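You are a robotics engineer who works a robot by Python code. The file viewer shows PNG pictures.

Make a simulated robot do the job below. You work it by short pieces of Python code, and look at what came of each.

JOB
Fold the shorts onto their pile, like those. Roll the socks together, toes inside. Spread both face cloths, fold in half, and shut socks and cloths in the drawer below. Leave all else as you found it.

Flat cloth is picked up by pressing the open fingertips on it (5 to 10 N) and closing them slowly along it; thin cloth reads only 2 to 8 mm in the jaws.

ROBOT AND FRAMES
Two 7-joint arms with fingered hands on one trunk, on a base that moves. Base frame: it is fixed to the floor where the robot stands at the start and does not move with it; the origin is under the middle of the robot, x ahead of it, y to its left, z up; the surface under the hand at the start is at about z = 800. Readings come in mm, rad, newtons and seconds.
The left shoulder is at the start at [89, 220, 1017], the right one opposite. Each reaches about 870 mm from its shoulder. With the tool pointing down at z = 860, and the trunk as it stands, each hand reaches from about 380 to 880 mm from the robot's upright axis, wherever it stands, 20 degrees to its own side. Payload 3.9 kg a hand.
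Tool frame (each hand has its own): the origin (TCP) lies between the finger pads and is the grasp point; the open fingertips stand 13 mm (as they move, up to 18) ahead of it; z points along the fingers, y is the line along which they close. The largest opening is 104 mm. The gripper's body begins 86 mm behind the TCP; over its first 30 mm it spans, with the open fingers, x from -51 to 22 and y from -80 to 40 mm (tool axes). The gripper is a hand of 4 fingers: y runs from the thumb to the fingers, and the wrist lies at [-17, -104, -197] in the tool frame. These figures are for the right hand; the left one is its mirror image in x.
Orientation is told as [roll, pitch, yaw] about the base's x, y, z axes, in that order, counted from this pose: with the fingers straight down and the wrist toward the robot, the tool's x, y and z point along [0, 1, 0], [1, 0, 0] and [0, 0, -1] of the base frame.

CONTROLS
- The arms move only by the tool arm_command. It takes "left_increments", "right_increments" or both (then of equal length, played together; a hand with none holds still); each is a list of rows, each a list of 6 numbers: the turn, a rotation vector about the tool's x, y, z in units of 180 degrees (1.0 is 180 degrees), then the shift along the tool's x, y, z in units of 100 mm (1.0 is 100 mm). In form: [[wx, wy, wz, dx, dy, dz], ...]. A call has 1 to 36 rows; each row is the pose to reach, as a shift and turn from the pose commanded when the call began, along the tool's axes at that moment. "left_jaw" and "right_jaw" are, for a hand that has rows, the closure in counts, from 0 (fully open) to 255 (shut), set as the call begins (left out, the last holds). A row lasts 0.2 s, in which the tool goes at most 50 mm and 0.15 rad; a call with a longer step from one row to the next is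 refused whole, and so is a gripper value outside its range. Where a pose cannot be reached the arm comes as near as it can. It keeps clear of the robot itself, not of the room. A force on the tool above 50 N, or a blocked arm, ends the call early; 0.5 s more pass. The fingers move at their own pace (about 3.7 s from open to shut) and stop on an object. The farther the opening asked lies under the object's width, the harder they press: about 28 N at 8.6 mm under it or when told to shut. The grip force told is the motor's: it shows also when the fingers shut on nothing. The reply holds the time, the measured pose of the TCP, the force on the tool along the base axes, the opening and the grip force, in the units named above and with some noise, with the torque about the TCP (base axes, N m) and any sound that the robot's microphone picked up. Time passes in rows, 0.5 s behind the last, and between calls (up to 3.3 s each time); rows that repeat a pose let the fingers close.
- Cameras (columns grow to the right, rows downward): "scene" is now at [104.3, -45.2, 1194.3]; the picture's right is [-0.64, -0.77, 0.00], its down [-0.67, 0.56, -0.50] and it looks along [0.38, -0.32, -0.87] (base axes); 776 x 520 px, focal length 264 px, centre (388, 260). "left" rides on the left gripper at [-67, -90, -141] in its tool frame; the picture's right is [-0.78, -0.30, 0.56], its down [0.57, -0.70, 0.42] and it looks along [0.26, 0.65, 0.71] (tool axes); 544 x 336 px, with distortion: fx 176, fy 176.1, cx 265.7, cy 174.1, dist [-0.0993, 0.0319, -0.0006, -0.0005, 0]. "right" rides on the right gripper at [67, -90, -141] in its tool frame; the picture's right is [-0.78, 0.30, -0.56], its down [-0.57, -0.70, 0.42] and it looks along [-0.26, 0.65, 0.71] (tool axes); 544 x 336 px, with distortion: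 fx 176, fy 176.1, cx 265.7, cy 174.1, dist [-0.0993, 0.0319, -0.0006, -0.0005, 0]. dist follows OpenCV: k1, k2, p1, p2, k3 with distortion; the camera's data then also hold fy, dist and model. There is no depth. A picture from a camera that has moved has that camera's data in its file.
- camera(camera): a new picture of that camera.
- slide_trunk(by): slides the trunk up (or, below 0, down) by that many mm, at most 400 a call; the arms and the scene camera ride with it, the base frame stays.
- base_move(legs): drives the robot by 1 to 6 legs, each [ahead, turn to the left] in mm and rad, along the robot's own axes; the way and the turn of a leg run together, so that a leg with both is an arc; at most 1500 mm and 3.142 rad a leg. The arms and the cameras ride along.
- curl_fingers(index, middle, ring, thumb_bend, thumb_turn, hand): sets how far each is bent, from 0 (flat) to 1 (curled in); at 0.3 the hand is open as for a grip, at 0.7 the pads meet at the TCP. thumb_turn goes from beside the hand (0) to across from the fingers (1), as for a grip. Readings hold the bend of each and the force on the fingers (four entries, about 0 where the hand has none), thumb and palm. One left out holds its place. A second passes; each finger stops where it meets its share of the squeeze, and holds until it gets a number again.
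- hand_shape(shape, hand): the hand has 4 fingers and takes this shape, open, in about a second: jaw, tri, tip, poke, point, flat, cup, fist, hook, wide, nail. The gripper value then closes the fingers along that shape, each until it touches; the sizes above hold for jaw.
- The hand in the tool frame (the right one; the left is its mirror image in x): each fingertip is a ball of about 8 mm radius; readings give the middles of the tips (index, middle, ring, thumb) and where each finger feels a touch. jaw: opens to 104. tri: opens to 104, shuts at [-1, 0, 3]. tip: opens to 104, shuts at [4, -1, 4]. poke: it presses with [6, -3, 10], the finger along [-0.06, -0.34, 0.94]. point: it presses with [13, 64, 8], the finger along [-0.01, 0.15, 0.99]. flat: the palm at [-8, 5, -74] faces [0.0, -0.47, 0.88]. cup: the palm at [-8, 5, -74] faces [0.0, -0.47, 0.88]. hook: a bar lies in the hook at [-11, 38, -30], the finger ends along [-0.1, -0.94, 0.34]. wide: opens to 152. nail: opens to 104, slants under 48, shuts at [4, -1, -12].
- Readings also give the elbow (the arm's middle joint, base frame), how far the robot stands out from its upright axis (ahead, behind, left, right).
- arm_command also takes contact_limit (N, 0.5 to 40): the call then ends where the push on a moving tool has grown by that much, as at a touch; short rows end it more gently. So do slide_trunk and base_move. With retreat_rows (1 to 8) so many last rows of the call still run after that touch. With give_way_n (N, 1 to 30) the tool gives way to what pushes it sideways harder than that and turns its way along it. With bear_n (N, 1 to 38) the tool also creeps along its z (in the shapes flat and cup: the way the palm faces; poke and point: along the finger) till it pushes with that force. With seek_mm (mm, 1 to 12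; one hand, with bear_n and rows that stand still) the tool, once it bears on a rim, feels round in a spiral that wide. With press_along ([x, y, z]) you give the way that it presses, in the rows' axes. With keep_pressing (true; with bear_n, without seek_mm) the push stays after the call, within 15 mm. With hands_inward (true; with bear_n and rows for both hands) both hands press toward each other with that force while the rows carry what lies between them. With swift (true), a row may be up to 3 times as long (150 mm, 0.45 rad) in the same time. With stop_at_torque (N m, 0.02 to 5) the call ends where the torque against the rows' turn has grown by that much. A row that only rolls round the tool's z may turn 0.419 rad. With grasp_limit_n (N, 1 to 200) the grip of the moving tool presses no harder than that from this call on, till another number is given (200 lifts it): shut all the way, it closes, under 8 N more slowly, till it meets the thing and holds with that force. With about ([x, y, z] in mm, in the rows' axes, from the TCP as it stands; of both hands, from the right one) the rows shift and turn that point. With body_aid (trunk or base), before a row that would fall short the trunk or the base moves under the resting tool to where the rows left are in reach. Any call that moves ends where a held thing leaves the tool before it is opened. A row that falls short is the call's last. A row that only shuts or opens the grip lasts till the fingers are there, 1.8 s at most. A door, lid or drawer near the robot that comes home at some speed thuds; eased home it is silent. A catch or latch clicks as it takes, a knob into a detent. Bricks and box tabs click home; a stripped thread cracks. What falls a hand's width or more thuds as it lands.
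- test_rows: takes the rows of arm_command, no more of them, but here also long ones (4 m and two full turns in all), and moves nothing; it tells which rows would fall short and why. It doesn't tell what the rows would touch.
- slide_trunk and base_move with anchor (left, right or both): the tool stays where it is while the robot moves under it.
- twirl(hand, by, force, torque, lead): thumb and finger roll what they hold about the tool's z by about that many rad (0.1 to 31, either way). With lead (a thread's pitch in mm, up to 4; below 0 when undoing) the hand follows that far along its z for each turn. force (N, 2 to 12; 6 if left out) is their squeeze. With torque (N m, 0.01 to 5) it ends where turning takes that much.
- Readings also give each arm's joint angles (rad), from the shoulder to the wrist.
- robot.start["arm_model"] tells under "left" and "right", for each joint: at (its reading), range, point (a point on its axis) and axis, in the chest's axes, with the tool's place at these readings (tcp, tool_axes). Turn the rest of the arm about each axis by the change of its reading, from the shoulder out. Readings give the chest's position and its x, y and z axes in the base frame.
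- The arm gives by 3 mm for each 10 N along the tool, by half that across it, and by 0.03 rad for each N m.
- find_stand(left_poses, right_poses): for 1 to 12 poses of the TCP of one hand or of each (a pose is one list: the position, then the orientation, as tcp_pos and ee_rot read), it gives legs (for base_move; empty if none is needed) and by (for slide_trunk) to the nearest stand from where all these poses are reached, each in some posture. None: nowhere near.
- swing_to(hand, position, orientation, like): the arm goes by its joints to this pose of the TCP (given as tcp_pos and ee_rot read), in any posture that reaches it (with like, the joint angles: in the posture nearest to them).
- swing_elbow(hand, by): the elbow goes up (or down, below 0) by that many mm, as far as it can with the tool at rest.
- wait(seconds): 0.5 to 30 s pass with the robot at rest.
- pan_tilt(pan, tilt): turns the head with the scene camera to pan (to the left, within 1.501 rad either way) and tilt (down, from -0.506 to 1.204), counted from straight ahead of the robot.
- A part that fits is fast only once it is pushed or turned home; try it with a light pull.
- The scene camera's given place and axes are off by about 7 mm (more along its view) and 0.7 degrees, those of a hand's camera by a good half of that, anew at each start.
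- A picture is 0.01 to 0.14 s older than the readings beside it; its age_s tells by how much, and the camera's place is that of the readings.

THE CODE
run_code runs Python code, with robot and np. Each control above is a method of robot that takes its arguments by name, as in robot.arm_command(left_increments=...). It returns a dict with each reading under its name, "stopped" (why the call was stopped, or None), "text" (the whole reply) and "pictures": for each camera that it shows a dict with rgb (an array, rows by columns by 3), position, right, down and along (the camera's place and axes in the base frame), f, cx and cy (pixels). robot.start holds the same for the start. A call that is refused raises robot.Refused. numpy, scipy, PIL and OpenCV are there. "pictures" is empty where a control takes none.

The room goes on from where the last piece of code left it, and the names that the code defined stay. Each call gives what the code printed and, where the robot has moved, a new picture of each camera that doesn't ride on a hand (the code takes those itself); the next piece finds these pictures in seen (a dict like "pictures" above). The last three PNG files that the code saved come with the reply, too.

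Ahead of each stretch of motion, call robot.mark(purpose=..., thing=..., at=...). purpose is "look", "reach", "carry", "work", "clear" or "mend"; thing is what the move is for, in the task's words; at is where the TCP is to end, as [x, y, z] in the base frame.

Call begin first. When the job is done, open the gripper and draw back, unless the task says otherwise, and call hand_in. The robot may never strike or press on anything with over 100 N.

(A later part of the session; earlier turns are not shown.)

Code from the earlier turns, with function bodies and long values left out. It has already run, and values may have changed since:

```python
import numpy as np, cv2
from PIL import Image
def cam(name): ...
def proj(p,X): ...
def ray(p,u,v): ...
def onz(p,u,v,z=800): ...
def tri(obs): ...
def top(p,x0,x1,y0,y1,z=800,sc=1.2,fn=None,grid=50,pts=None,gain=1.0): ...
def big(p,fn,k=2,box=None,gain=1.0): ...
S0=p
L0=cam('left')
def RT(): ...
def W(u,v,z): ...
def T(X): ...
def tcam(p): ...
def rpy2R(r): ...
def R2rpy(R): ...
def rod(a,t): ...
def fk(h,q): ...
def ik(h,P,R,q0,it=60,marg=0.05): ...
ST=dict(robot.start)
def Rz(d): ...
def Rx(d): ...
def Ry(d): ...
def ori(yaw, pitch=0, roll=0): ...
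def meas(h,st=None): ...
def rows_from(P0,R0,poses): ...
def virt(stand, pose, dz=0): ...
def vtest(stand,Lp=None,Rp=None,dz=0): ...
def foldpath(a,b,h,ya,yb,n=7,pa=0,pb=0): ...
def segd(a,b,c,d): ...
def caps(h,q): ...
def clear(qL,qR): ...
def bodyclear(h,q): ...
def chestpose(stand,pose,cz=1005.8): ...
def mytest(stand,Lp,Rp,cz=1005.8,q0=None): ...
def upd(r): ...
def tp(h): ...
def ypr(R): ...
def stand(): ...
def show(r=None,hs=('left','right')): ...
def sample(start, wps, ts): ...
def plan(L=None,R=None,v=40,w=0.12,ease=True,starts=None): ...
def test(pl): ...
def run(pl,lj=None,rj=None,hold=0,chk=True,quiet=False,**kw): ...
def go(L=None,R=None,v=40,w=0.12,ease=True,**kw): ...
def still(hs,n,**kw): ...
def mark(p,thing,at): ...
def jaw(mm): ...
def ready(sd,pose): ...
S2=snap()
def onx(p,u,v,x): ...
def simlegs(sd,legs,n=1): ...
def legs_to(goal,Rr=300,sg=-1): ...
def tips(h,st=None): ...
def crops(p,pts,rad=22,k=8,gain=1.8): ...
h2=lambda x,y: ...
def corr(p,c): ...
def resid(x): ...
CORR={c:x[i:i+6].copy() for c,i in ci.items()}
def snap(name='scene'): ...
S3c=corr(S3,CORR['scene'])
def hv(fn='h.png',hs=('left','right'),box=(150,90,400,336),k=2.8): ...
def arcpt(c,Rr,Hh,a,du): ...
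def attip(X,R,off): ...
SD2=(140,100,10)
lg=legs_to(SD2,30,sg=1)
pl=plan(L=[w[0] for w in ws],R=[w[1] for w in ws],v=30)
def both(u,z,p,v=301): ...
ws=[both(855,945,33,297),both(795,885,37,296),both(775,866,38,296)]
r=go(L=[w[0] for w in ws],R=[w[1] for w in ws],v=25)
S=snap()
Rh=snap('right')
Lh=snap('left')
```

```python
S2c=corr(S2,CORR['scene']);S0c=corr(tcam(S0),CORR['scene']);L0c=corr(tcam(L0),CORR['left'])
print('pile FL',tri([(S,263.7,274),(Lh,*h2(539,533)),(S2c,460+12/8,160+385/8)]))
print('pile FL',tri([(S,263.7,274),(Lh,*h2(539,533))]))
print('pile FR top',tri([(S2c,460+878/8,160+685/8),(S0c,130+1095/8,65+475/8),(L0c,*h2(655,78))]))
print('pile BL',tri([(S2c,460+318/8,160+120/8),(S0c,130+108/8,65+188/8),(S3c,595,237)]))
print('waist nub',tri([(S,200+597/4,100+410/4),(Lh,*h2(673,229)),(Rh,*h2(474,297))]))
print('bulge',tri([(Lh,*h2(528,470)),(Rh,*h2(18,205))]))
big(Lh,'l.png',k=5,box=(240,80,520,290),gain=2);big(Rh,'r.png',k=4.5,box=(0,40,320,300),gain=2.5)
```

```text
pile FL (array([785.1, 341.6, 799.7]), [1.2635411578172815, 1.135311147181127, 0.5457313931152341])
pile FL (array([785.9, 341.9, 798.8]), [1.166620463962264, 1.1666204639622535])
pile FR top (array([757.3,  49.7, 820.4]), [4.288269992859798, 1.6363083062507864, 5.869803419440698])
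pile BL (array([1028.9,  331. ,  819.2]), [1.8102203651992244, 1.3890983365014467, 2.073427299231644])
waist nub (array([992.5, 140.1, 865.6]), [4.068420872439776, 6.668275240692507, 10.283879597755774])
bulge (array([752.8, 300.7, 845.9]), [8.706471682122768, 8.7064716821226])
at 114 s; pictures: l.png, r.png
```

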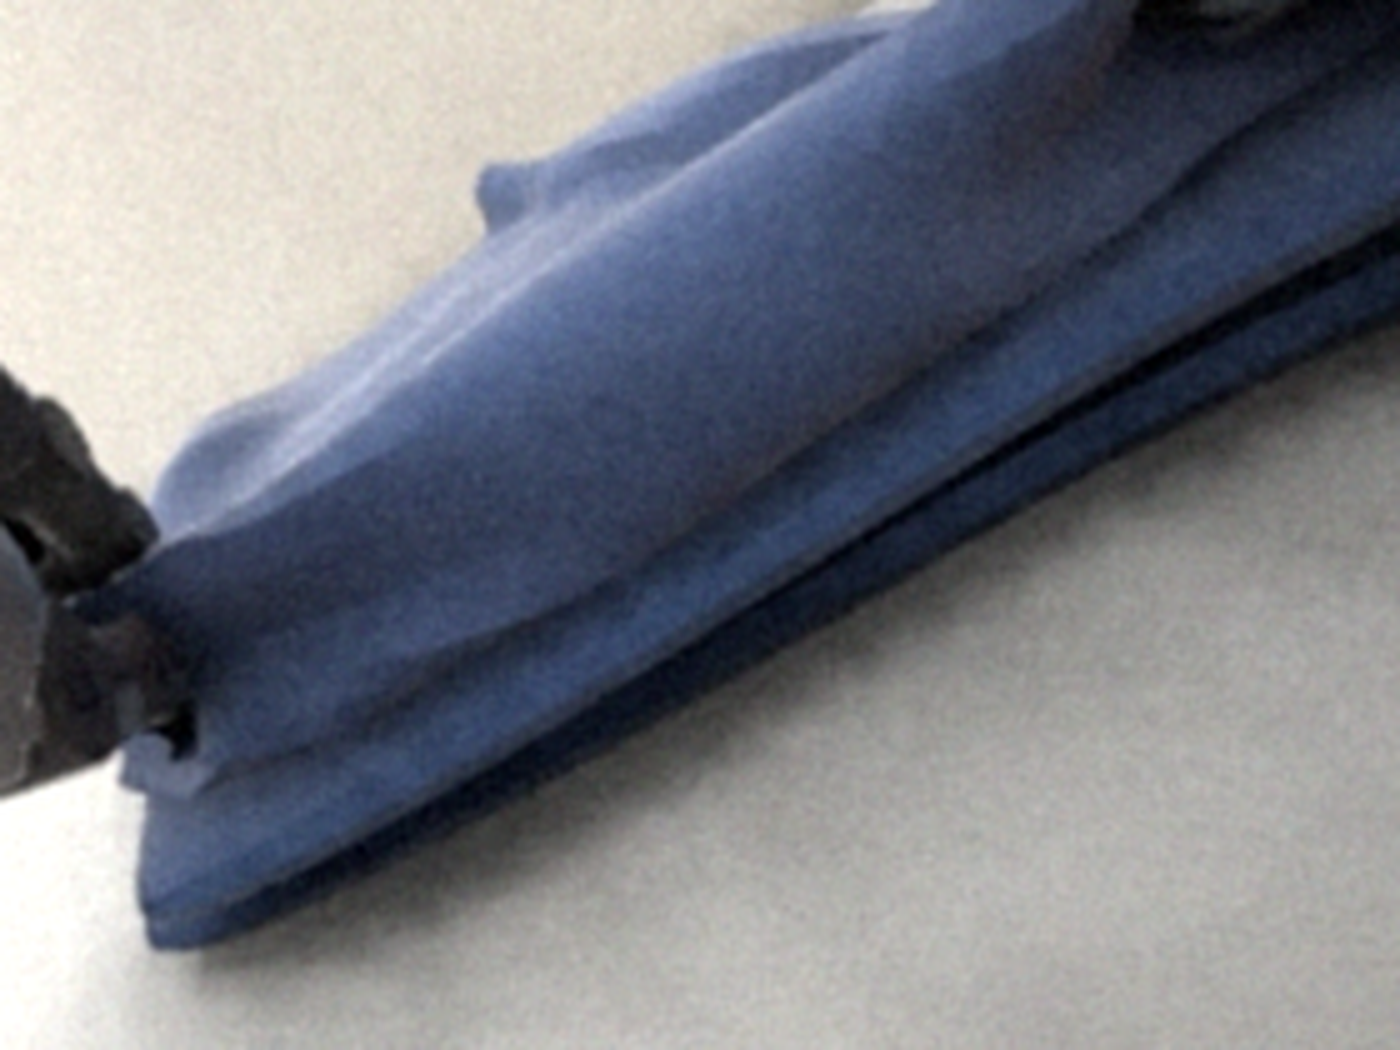

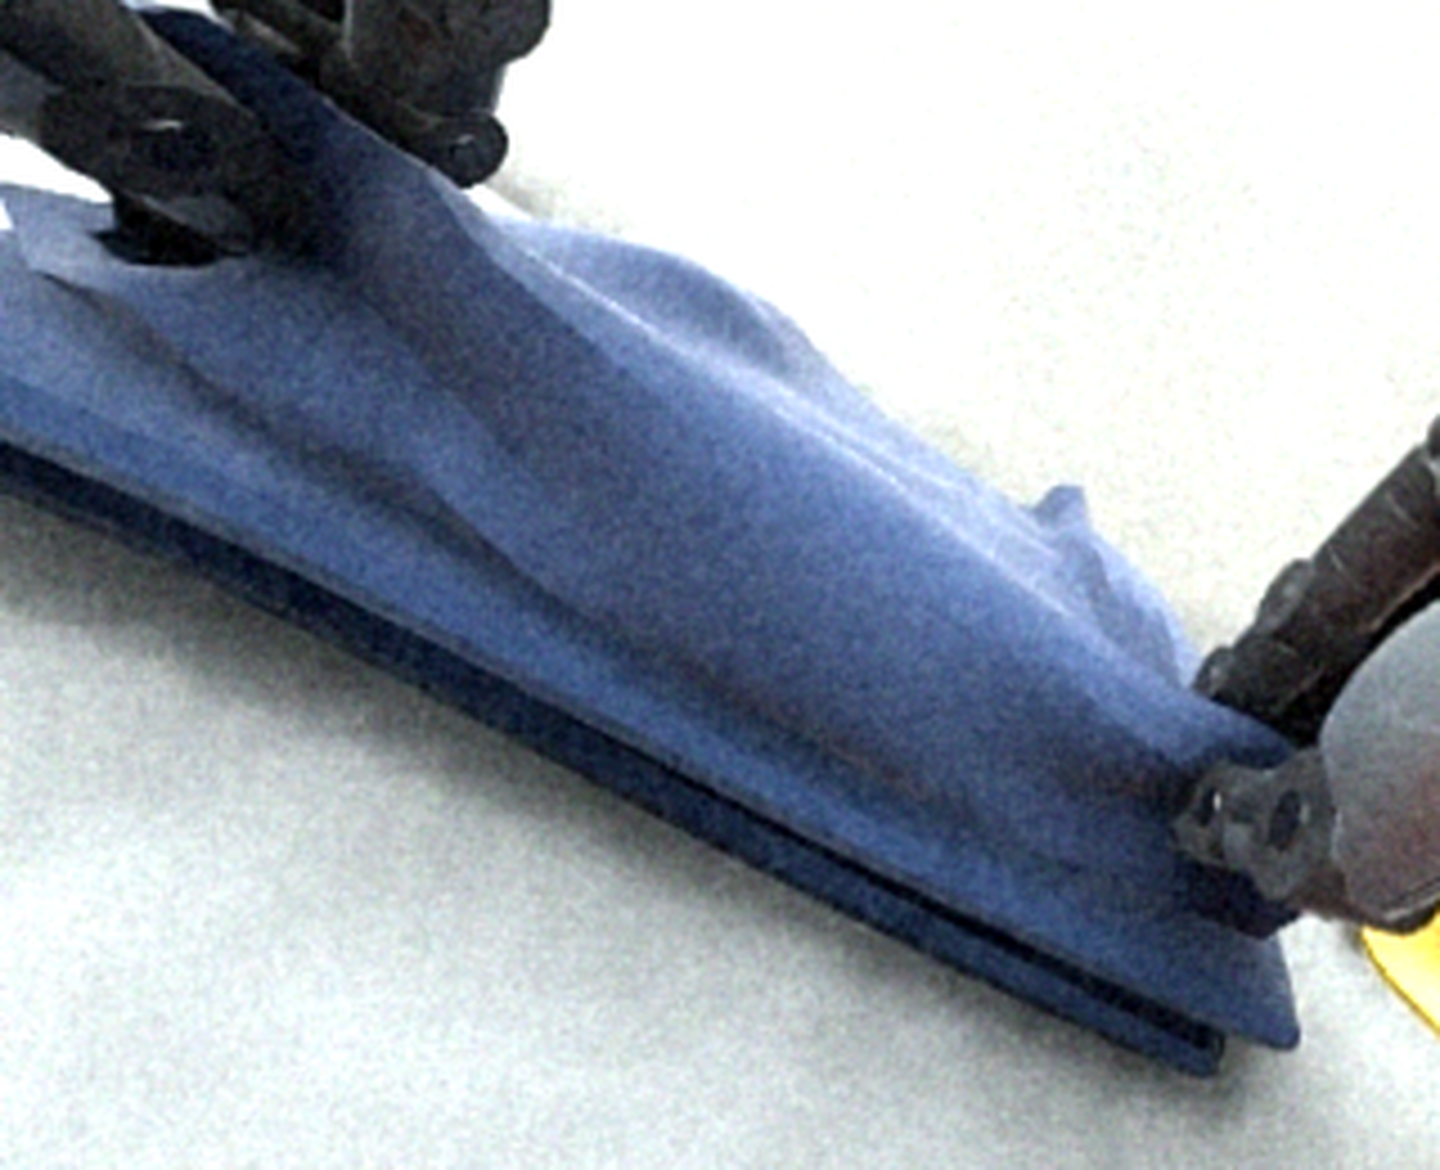

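```python
ws=[both(763,862,38,297)]
r=go(L=[w[0] for w in ws],R=[w[1] for w in ws],v=8,quiet=True)
mark('clear','shorts',[680,200,950])
def rel(h,dx,dy,dz): 
    P,R=tp(h);return (P+R@np.array([dx,dy,dz],float),R)
r=go(L=[rel('left',0,14,-2)],R=[rel('right',0,14,-2)],v=4,ease=False,lj=jaw(32),rj=jaw(32),hold=1,quiet=True)
r=go(L=[rel('left',0,10,-55),([660,340,930],ori(-10,15))],R=[rel('right',0,10,-55),([660,-30,930],ori(10,15))],v=30)
S=snap();big(S,'s0.png',k=5,box=(230,160,450,310),gain=1.6)
top(S,700,1100,-50,400,z=832,sc=2.2,fn='t1.png',gain=1.7);
Lh=snap('left');Rh=snap('right');Image.fromarray(np.clip(cv2.resize(np.hstack([Lh['rgb'],Rh['rgb']]),None,fx=1.45,fy=1.45,interpolation=cv2.INTER_CUBIC)*1.6,0,255).astype(np.uint8)).save('h.png')
```

```text
Traceback (most recent call last):
  File "code43", line 8, in <module>
    r=go(L=[rel('left',0,10,-55),([660,340,930],ori(-10,15))],R=[rel('right',0,10,-55),([660,-30,930],ori(10,15))],v=30)
  File "code8", line 70, in go
    def go(L=None,R=None,v=40,w=0.12,ease=True,**kw): return run(plan(L,R,v,w,ease),**kw)
                                                             ~~~^^^^^^^^^^^^^^^^^^^^^^^^^
  File "code8", line 60, in run
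    if 'every row is in reach' not in t: raise RuntimeError(t)
                                         ^^^^^^^^^^^^^^^^^^^^^
RuntimeError: right hand would fall short: row 9 (row 9: the arm would meet the robot's body; short by 11.0 mm and 0.017 rad; another posture of the arm reaches the last pose; with body_aid the robot looks for a place from which the rows are in reach)
at 117 s; pictures: scene
```

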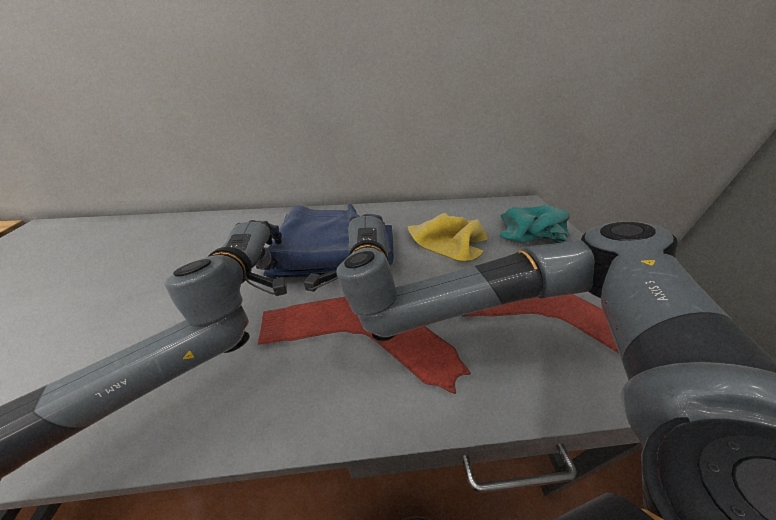

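```python
r=go(L=[rel('left',0,10,-55),([700,420,930],ori(-15,8))],R=[rel('right',0,10,-55),([720,-90,935],ori(20,5))],v=30,lj=jaw(50),rj=jaw(50))
S=snap();big(S,'s0.png',k=5,box=(230,160,450,310),gain=1.6)
top(S,700,1100,-50,400,z=828,sc=2.2,fn='t1.png',gain=1.7);
def hv2(fn='h.png',g=1.6):
    global Lh,Rh
    Lh=snap('left');Rh=snap('right');Image.fromarray(np.clip(cv2.resize(np.hstack([Lh['rgb'],Rh['rgb']]),None,fx=1.45,fy=1.45,interpolation=cv2.INTER_CUBIC)*g,0,255).astype(np.uint8)).save(fn)
hv2()
print('wall foot',onz(S0c,545,192,0),onz(S0c,770,490,0),onz(S0c,690,390,0))
```

```text
t 119.7 stopped: None | left joints allow a turn about the tool's z of: [3.142, -2.618] right joints allow a turn about the tool's z of: [2.269, -3.491]
  left [699.7 419.4 930.5] ypr [-15.1   8.2  -0.2] F [-0.8 -0.3  0. ] open 49.0 grip 0.0 ff [0.0, 0.0, 0.0, 0.0, 0.0, 0.0]
  right [718.9 -90.3 936.2] ypr [19.6  4.7 -0. ] F [0.7 0.2 0.4] open 48.1 grip 0.0 ff [0.1, 0.1, 0.1, 0.1, 0.0, 0.0]
wall foot [  887.2 -1327.5     0. ] [ -555.  -1168.3     0. ] [ -229.5 -1186.4     0. ]
at 120 s; pictures: scene, s0.png, t1.png, h.png
```

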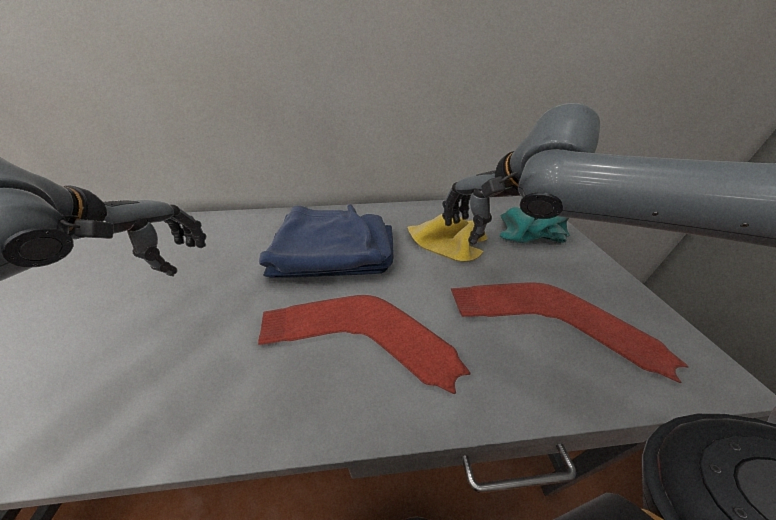

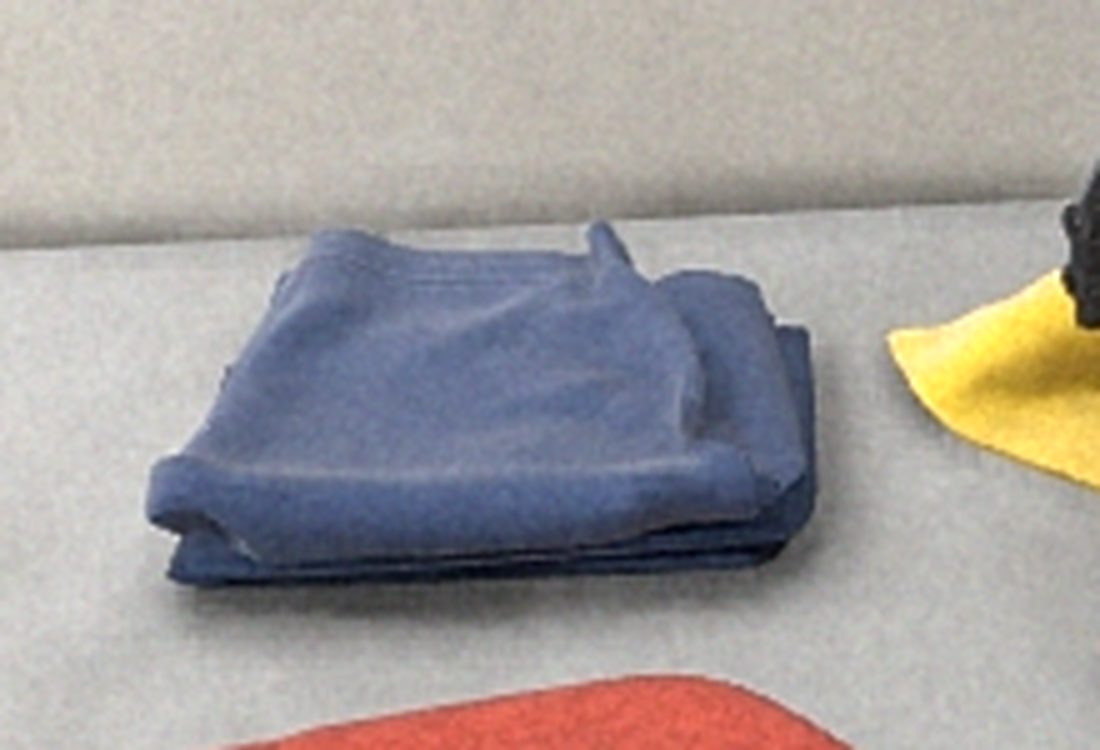

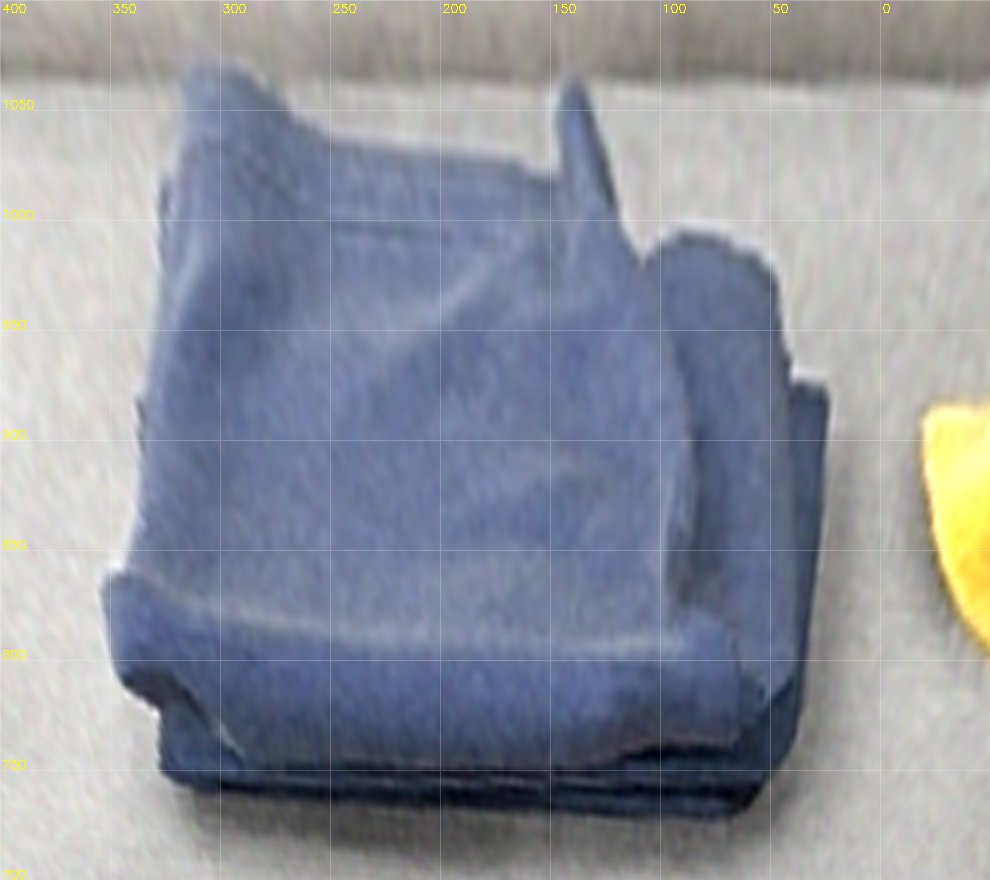

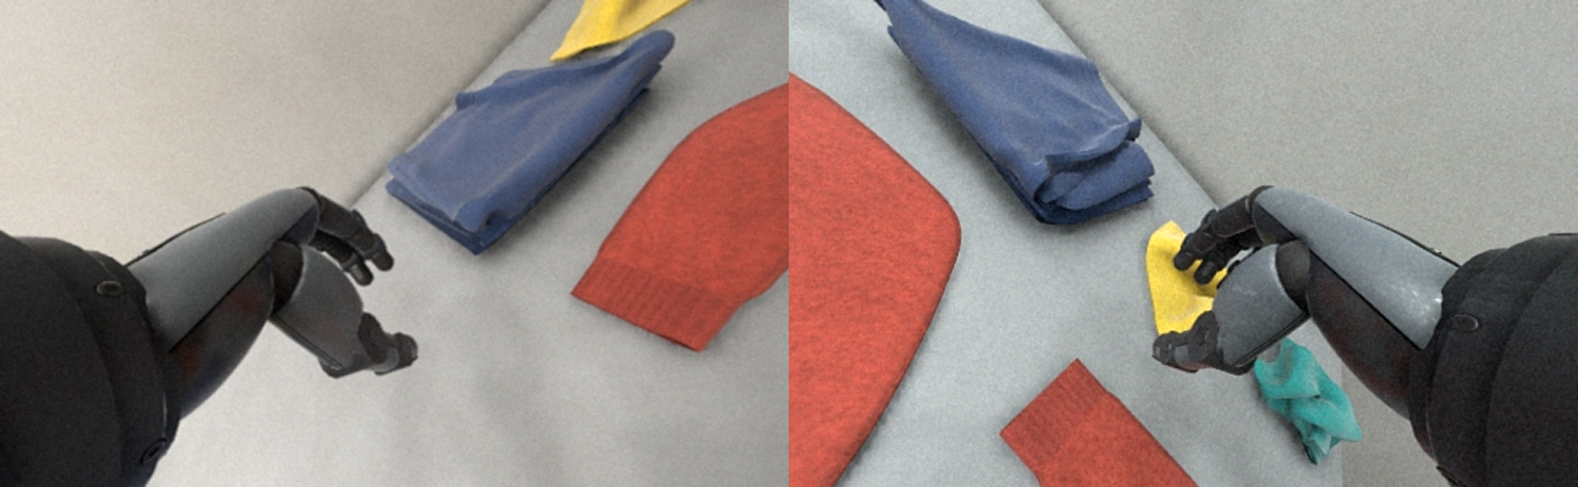

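```python
big(Rh,'r.png',k=6.5,box=(50,0,270,170),gain=2.0);big(Lh,'l.png',k=6.5,box=(255,10,475,185),gain=2.0)
```

```text
at 120 s; pictures: r.png, l.png
```

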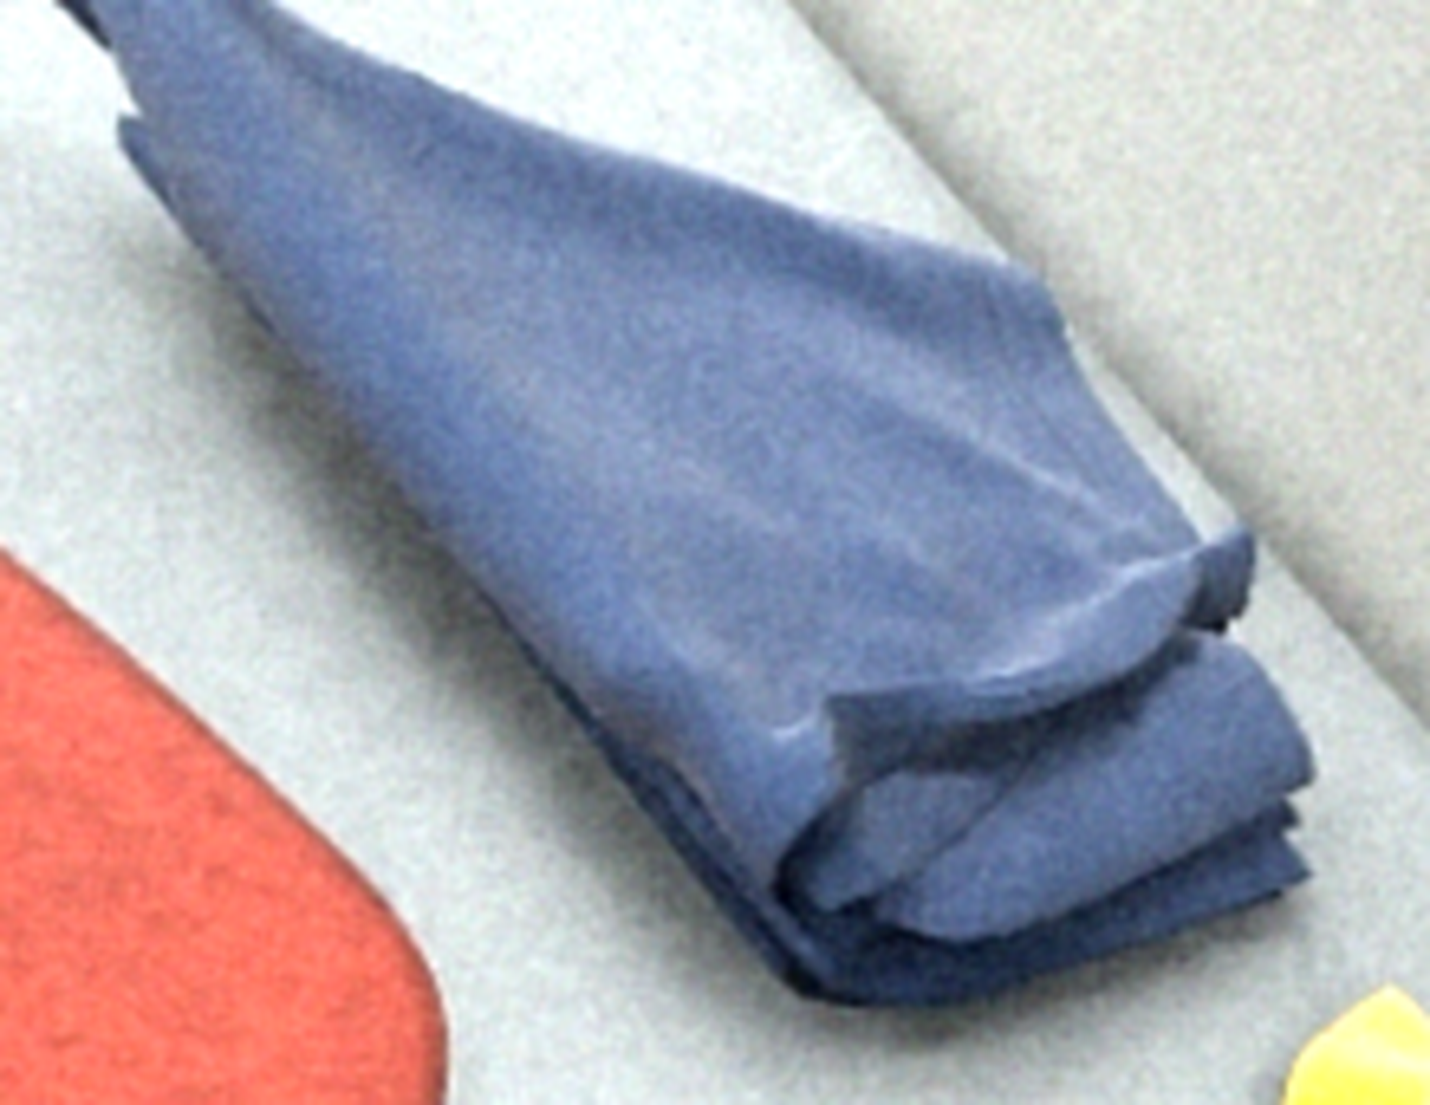

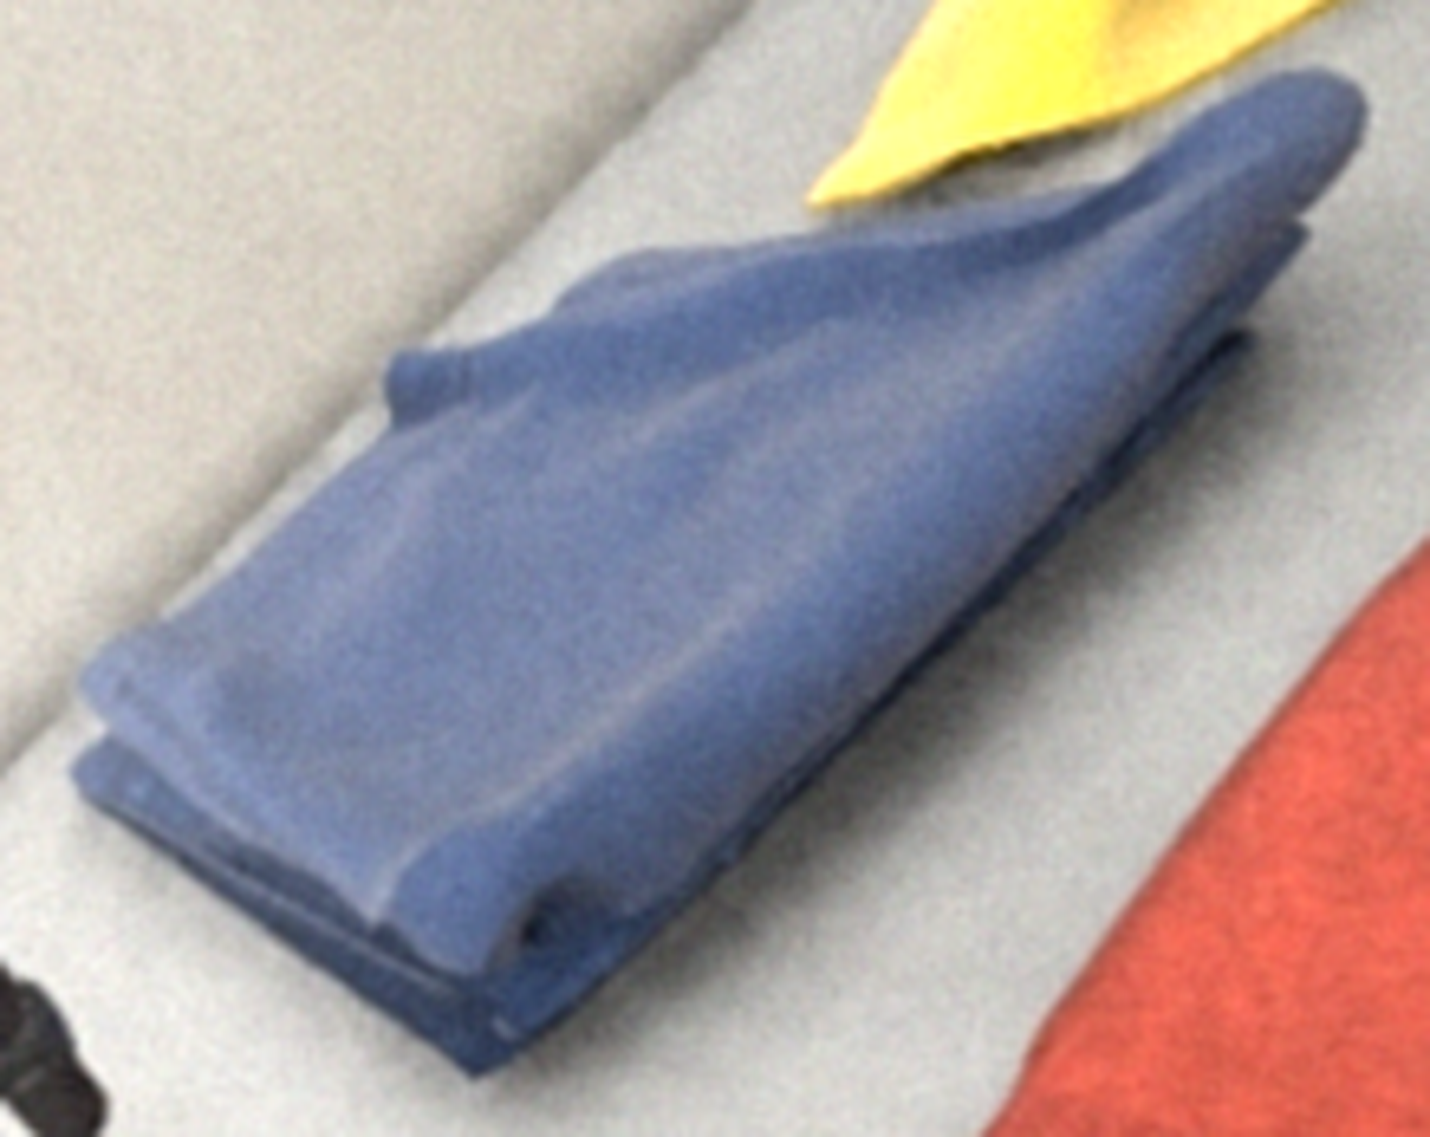

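```python
mark('work','shorts',[840,110,780])
r=upd(robot.hand_shape(shape='flat',hand='left'));r=upd(robot.hand_shape(shape='flat',hand='right'));show(r)
print(ST['left_fingertips'],ST['right_fingertips'])
for h in('left','right'):
    print(np.array(ST[h+'_fingertips'])@ori(0,28).T)
Lw=[([825,290,870],ori(-12,25)),([830,272,835],ori(-12,25))];Rw=[([825,70,870],ori(12,25)),([830,105,835],ori(12,25))]
print(test({'left':Lw+[([830,272,770],ori(-12,25))],'right':Rw+[([830,105,770],ori(12,25))]}))
hv2()
```

```text
t 121.5 stopped: None | 
  left [699.7 419.4 930.2] ypr [-15.    8.2  -0.1] F [-0.9 -0.2 -0.2] open 0.0 grip 0.1 ff [0.0, 0.1, 0.0, 0.1, 0.1, 0.1]
  right [718.6 -89.6 936.1] ypr [19.6  4.7 -0.1] F [0.6 0.2 0.5] open 96.0 grip 0.1 ff [0.0, 0.0, 0.0, 0.0, 0.0, 0.0]
[[-16.6, 94.8, -23.4], [10.5, 106.1, -19.9], [38.7, 97.3, -23.8], [-40.8, 55.7, -47.2]] [[15.8, 91.5, -20.5], [-11.1, 99.7, -13.3], [-37.5, 91.9, -17.7], [47.2, 51.4, -45.6]]
[[ 72.7 -16.6  65.2]
 [ 84.3  10.5  67.4]
 [ 74.7  38.7  66.7]
 [ 27.  -40.8  67.8]]
[[ 71.2  15.8  61.1]
 [ 81.8 -11.1  58.5]
 [ 72.8 -37.5  58.8]
 [ 24.   47.2  64.4]]
every row is in reach
at 121 s; pictures: scene, h.png
```

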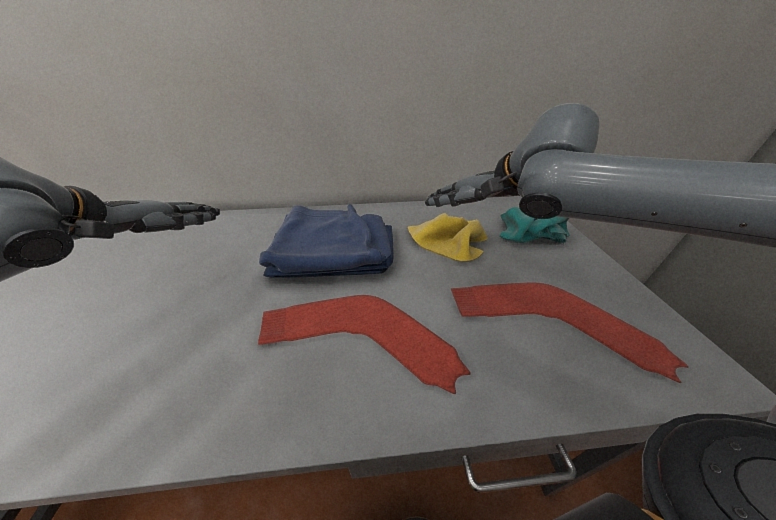

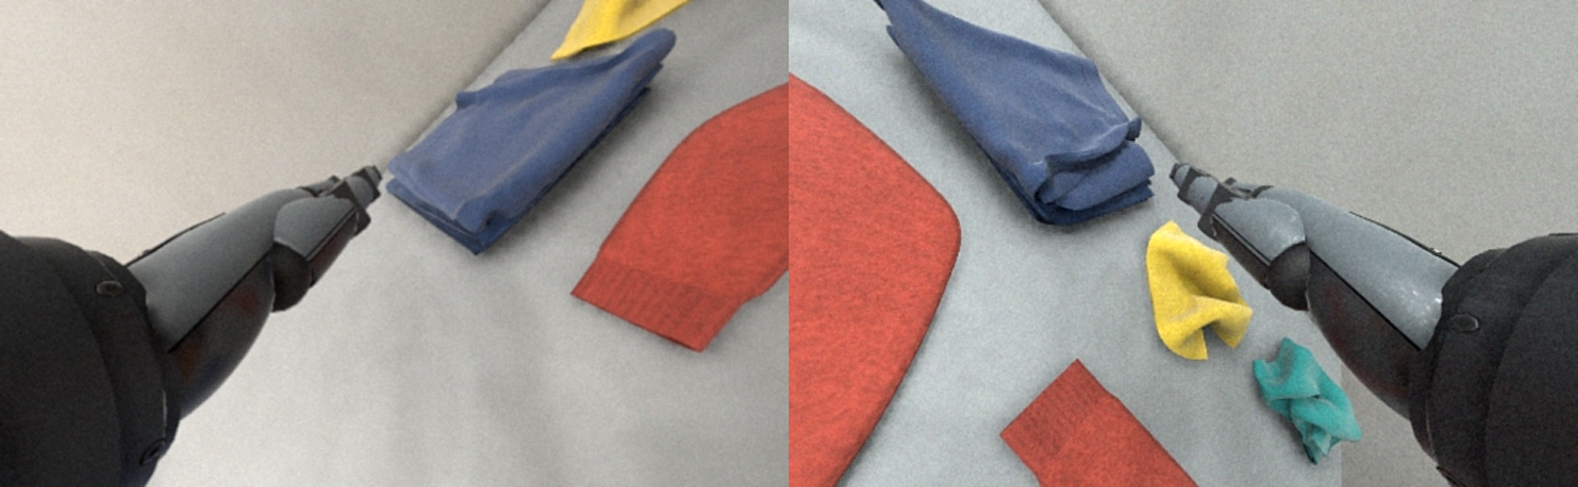

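```python
oFL=ori(-10,27);oFR=ori(10,27)
Lw=[([750,310,870],oFL),([762,280,828],oFL)];Rw=[([750,60,870],oFR),([762,105,828],oFR)]
print(test({'left':Lw+[([762,280,772],oFL)],'right':Rw+[([762,105,772],oFR)]}))
r=go(L=Lw,R=Rw,v=35)
r=go(L=[([762,280,772],oFL)],R=[([762,105,772],oFR)],v=5,ease=False,contact_limit=8)
hv2();print(T(ST['left_elbow']),T(ST['right_elbow']))
```

```text
every row is in reach
t 123.8 stopped: None | left joints allow a turn about the tool's z of: [0.698, -1.222] right joints allow a turn about the tool's z of: [1.396, -1.222]
  left [761.9 280.5 827. ] ypr [-10.  27.  -0.] F [-1.  -0.5 -0.2] open 0.0 grip 0.0 ff [0.0, 0.1, 0.0, 0.0, 0.1, 0.0]
  right [762.2 105.  827.3] ypr [10.2 26.6 -0.2] F [ 0.2 -0.   1.1] open 0.0 grip 0.0 ff [0.0, 0.1, 0.1, 0.0, 0.0, 0.0]
t 126.9 stopped: stopped in row 12 (left hand): the force on the tool changed by as much as was asked; the commanded pose now lies on the row's line, as far along as the tool got | left joints allow a turn about the tool's z of: [6.109, -1.047] right joints allow a turn about the tool's z of: [1.396, -1.571] stopped in row 12 (left hand): the force on the tool changed by as much as was asked; the commanded pose now lies on the row's line, as far along as the tool got
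  left [761.8 279.3 784.1] ypr [-9.9 27.6 -0.2] F [-0.3 -0.6  3.5] open 96.0 grip 0.0 ff [0.0, 0.0, 0.0, 0.0, 0.1, 0.0]
  right [761.4 105.9 780.5] ypr [ 9.9 27.8  0.6] F [0.4 0.  3.8] open 0.0 grip 0.1 ff [0.1, 0.0, 0.0, 0.0, 0.1, 0.0]
[326.  560.6 900. ] [ 500.  -277.4  953.9]
at 128 s; pictures: scene, h.png
```

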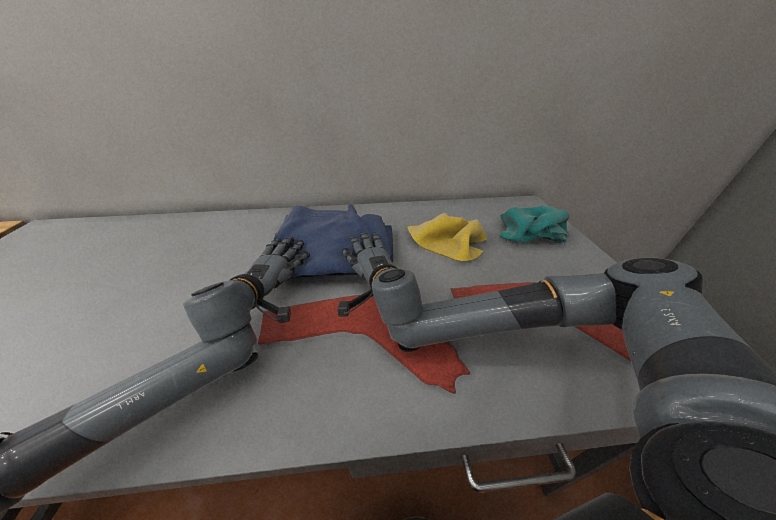

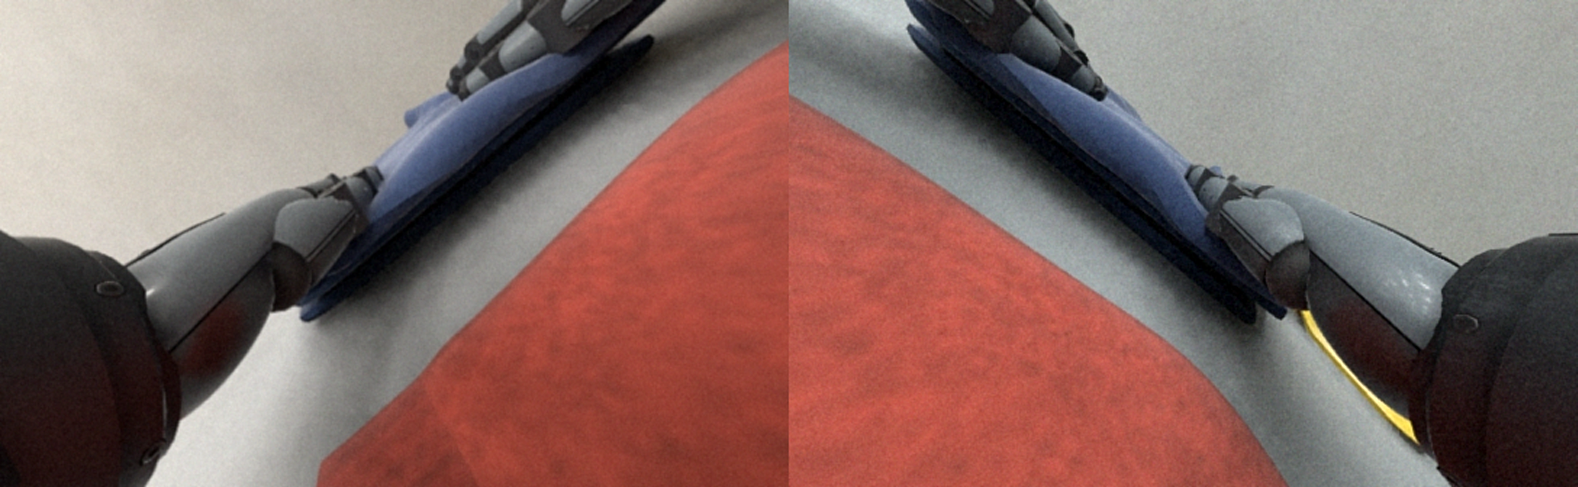

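```python
mark('clear','shorts',[720,-120,920])
r=go(L=[([760,282,840],oFL),([700,400,915],ori(-20,8))],R=[([760,103,840],oFR),([720,-120,920],ori(20,5))],v=38)
S=snap();big(S,'s0.png',k=5,box=(230,160,450,310),gain=1.6)
hv2()
top(S,380,1100,-520,400,z=804,sc=1.5,fn='t1.png',gain=1.5);
```

```text
t 130.4 stopped: None | left joints allow a turn about the tool's z of: [3.142, -2.618] right joints allow a turn about the tool's z of: [2.269, -3.491]
  left [701.6 400.2 913.4] ypr [-19.9   7.3   0.1] F [-0.5 -0.3 -0.7] open 0.0 grip 0.1 ff [0.0, 0.0, 0.0, 0.0, 0.0, 0.0]
  right [ 720.8 -119.3  919.6] ypr [19.7  4.4  0. ] F [0.  0.  0.3] open 0.0 grip 0.0 ff [0.0, 0.1, 0.0, 0.1, 0.1, 0.1]
at 130 s; pictures: scene, s0.png, h.png, t1.png
```

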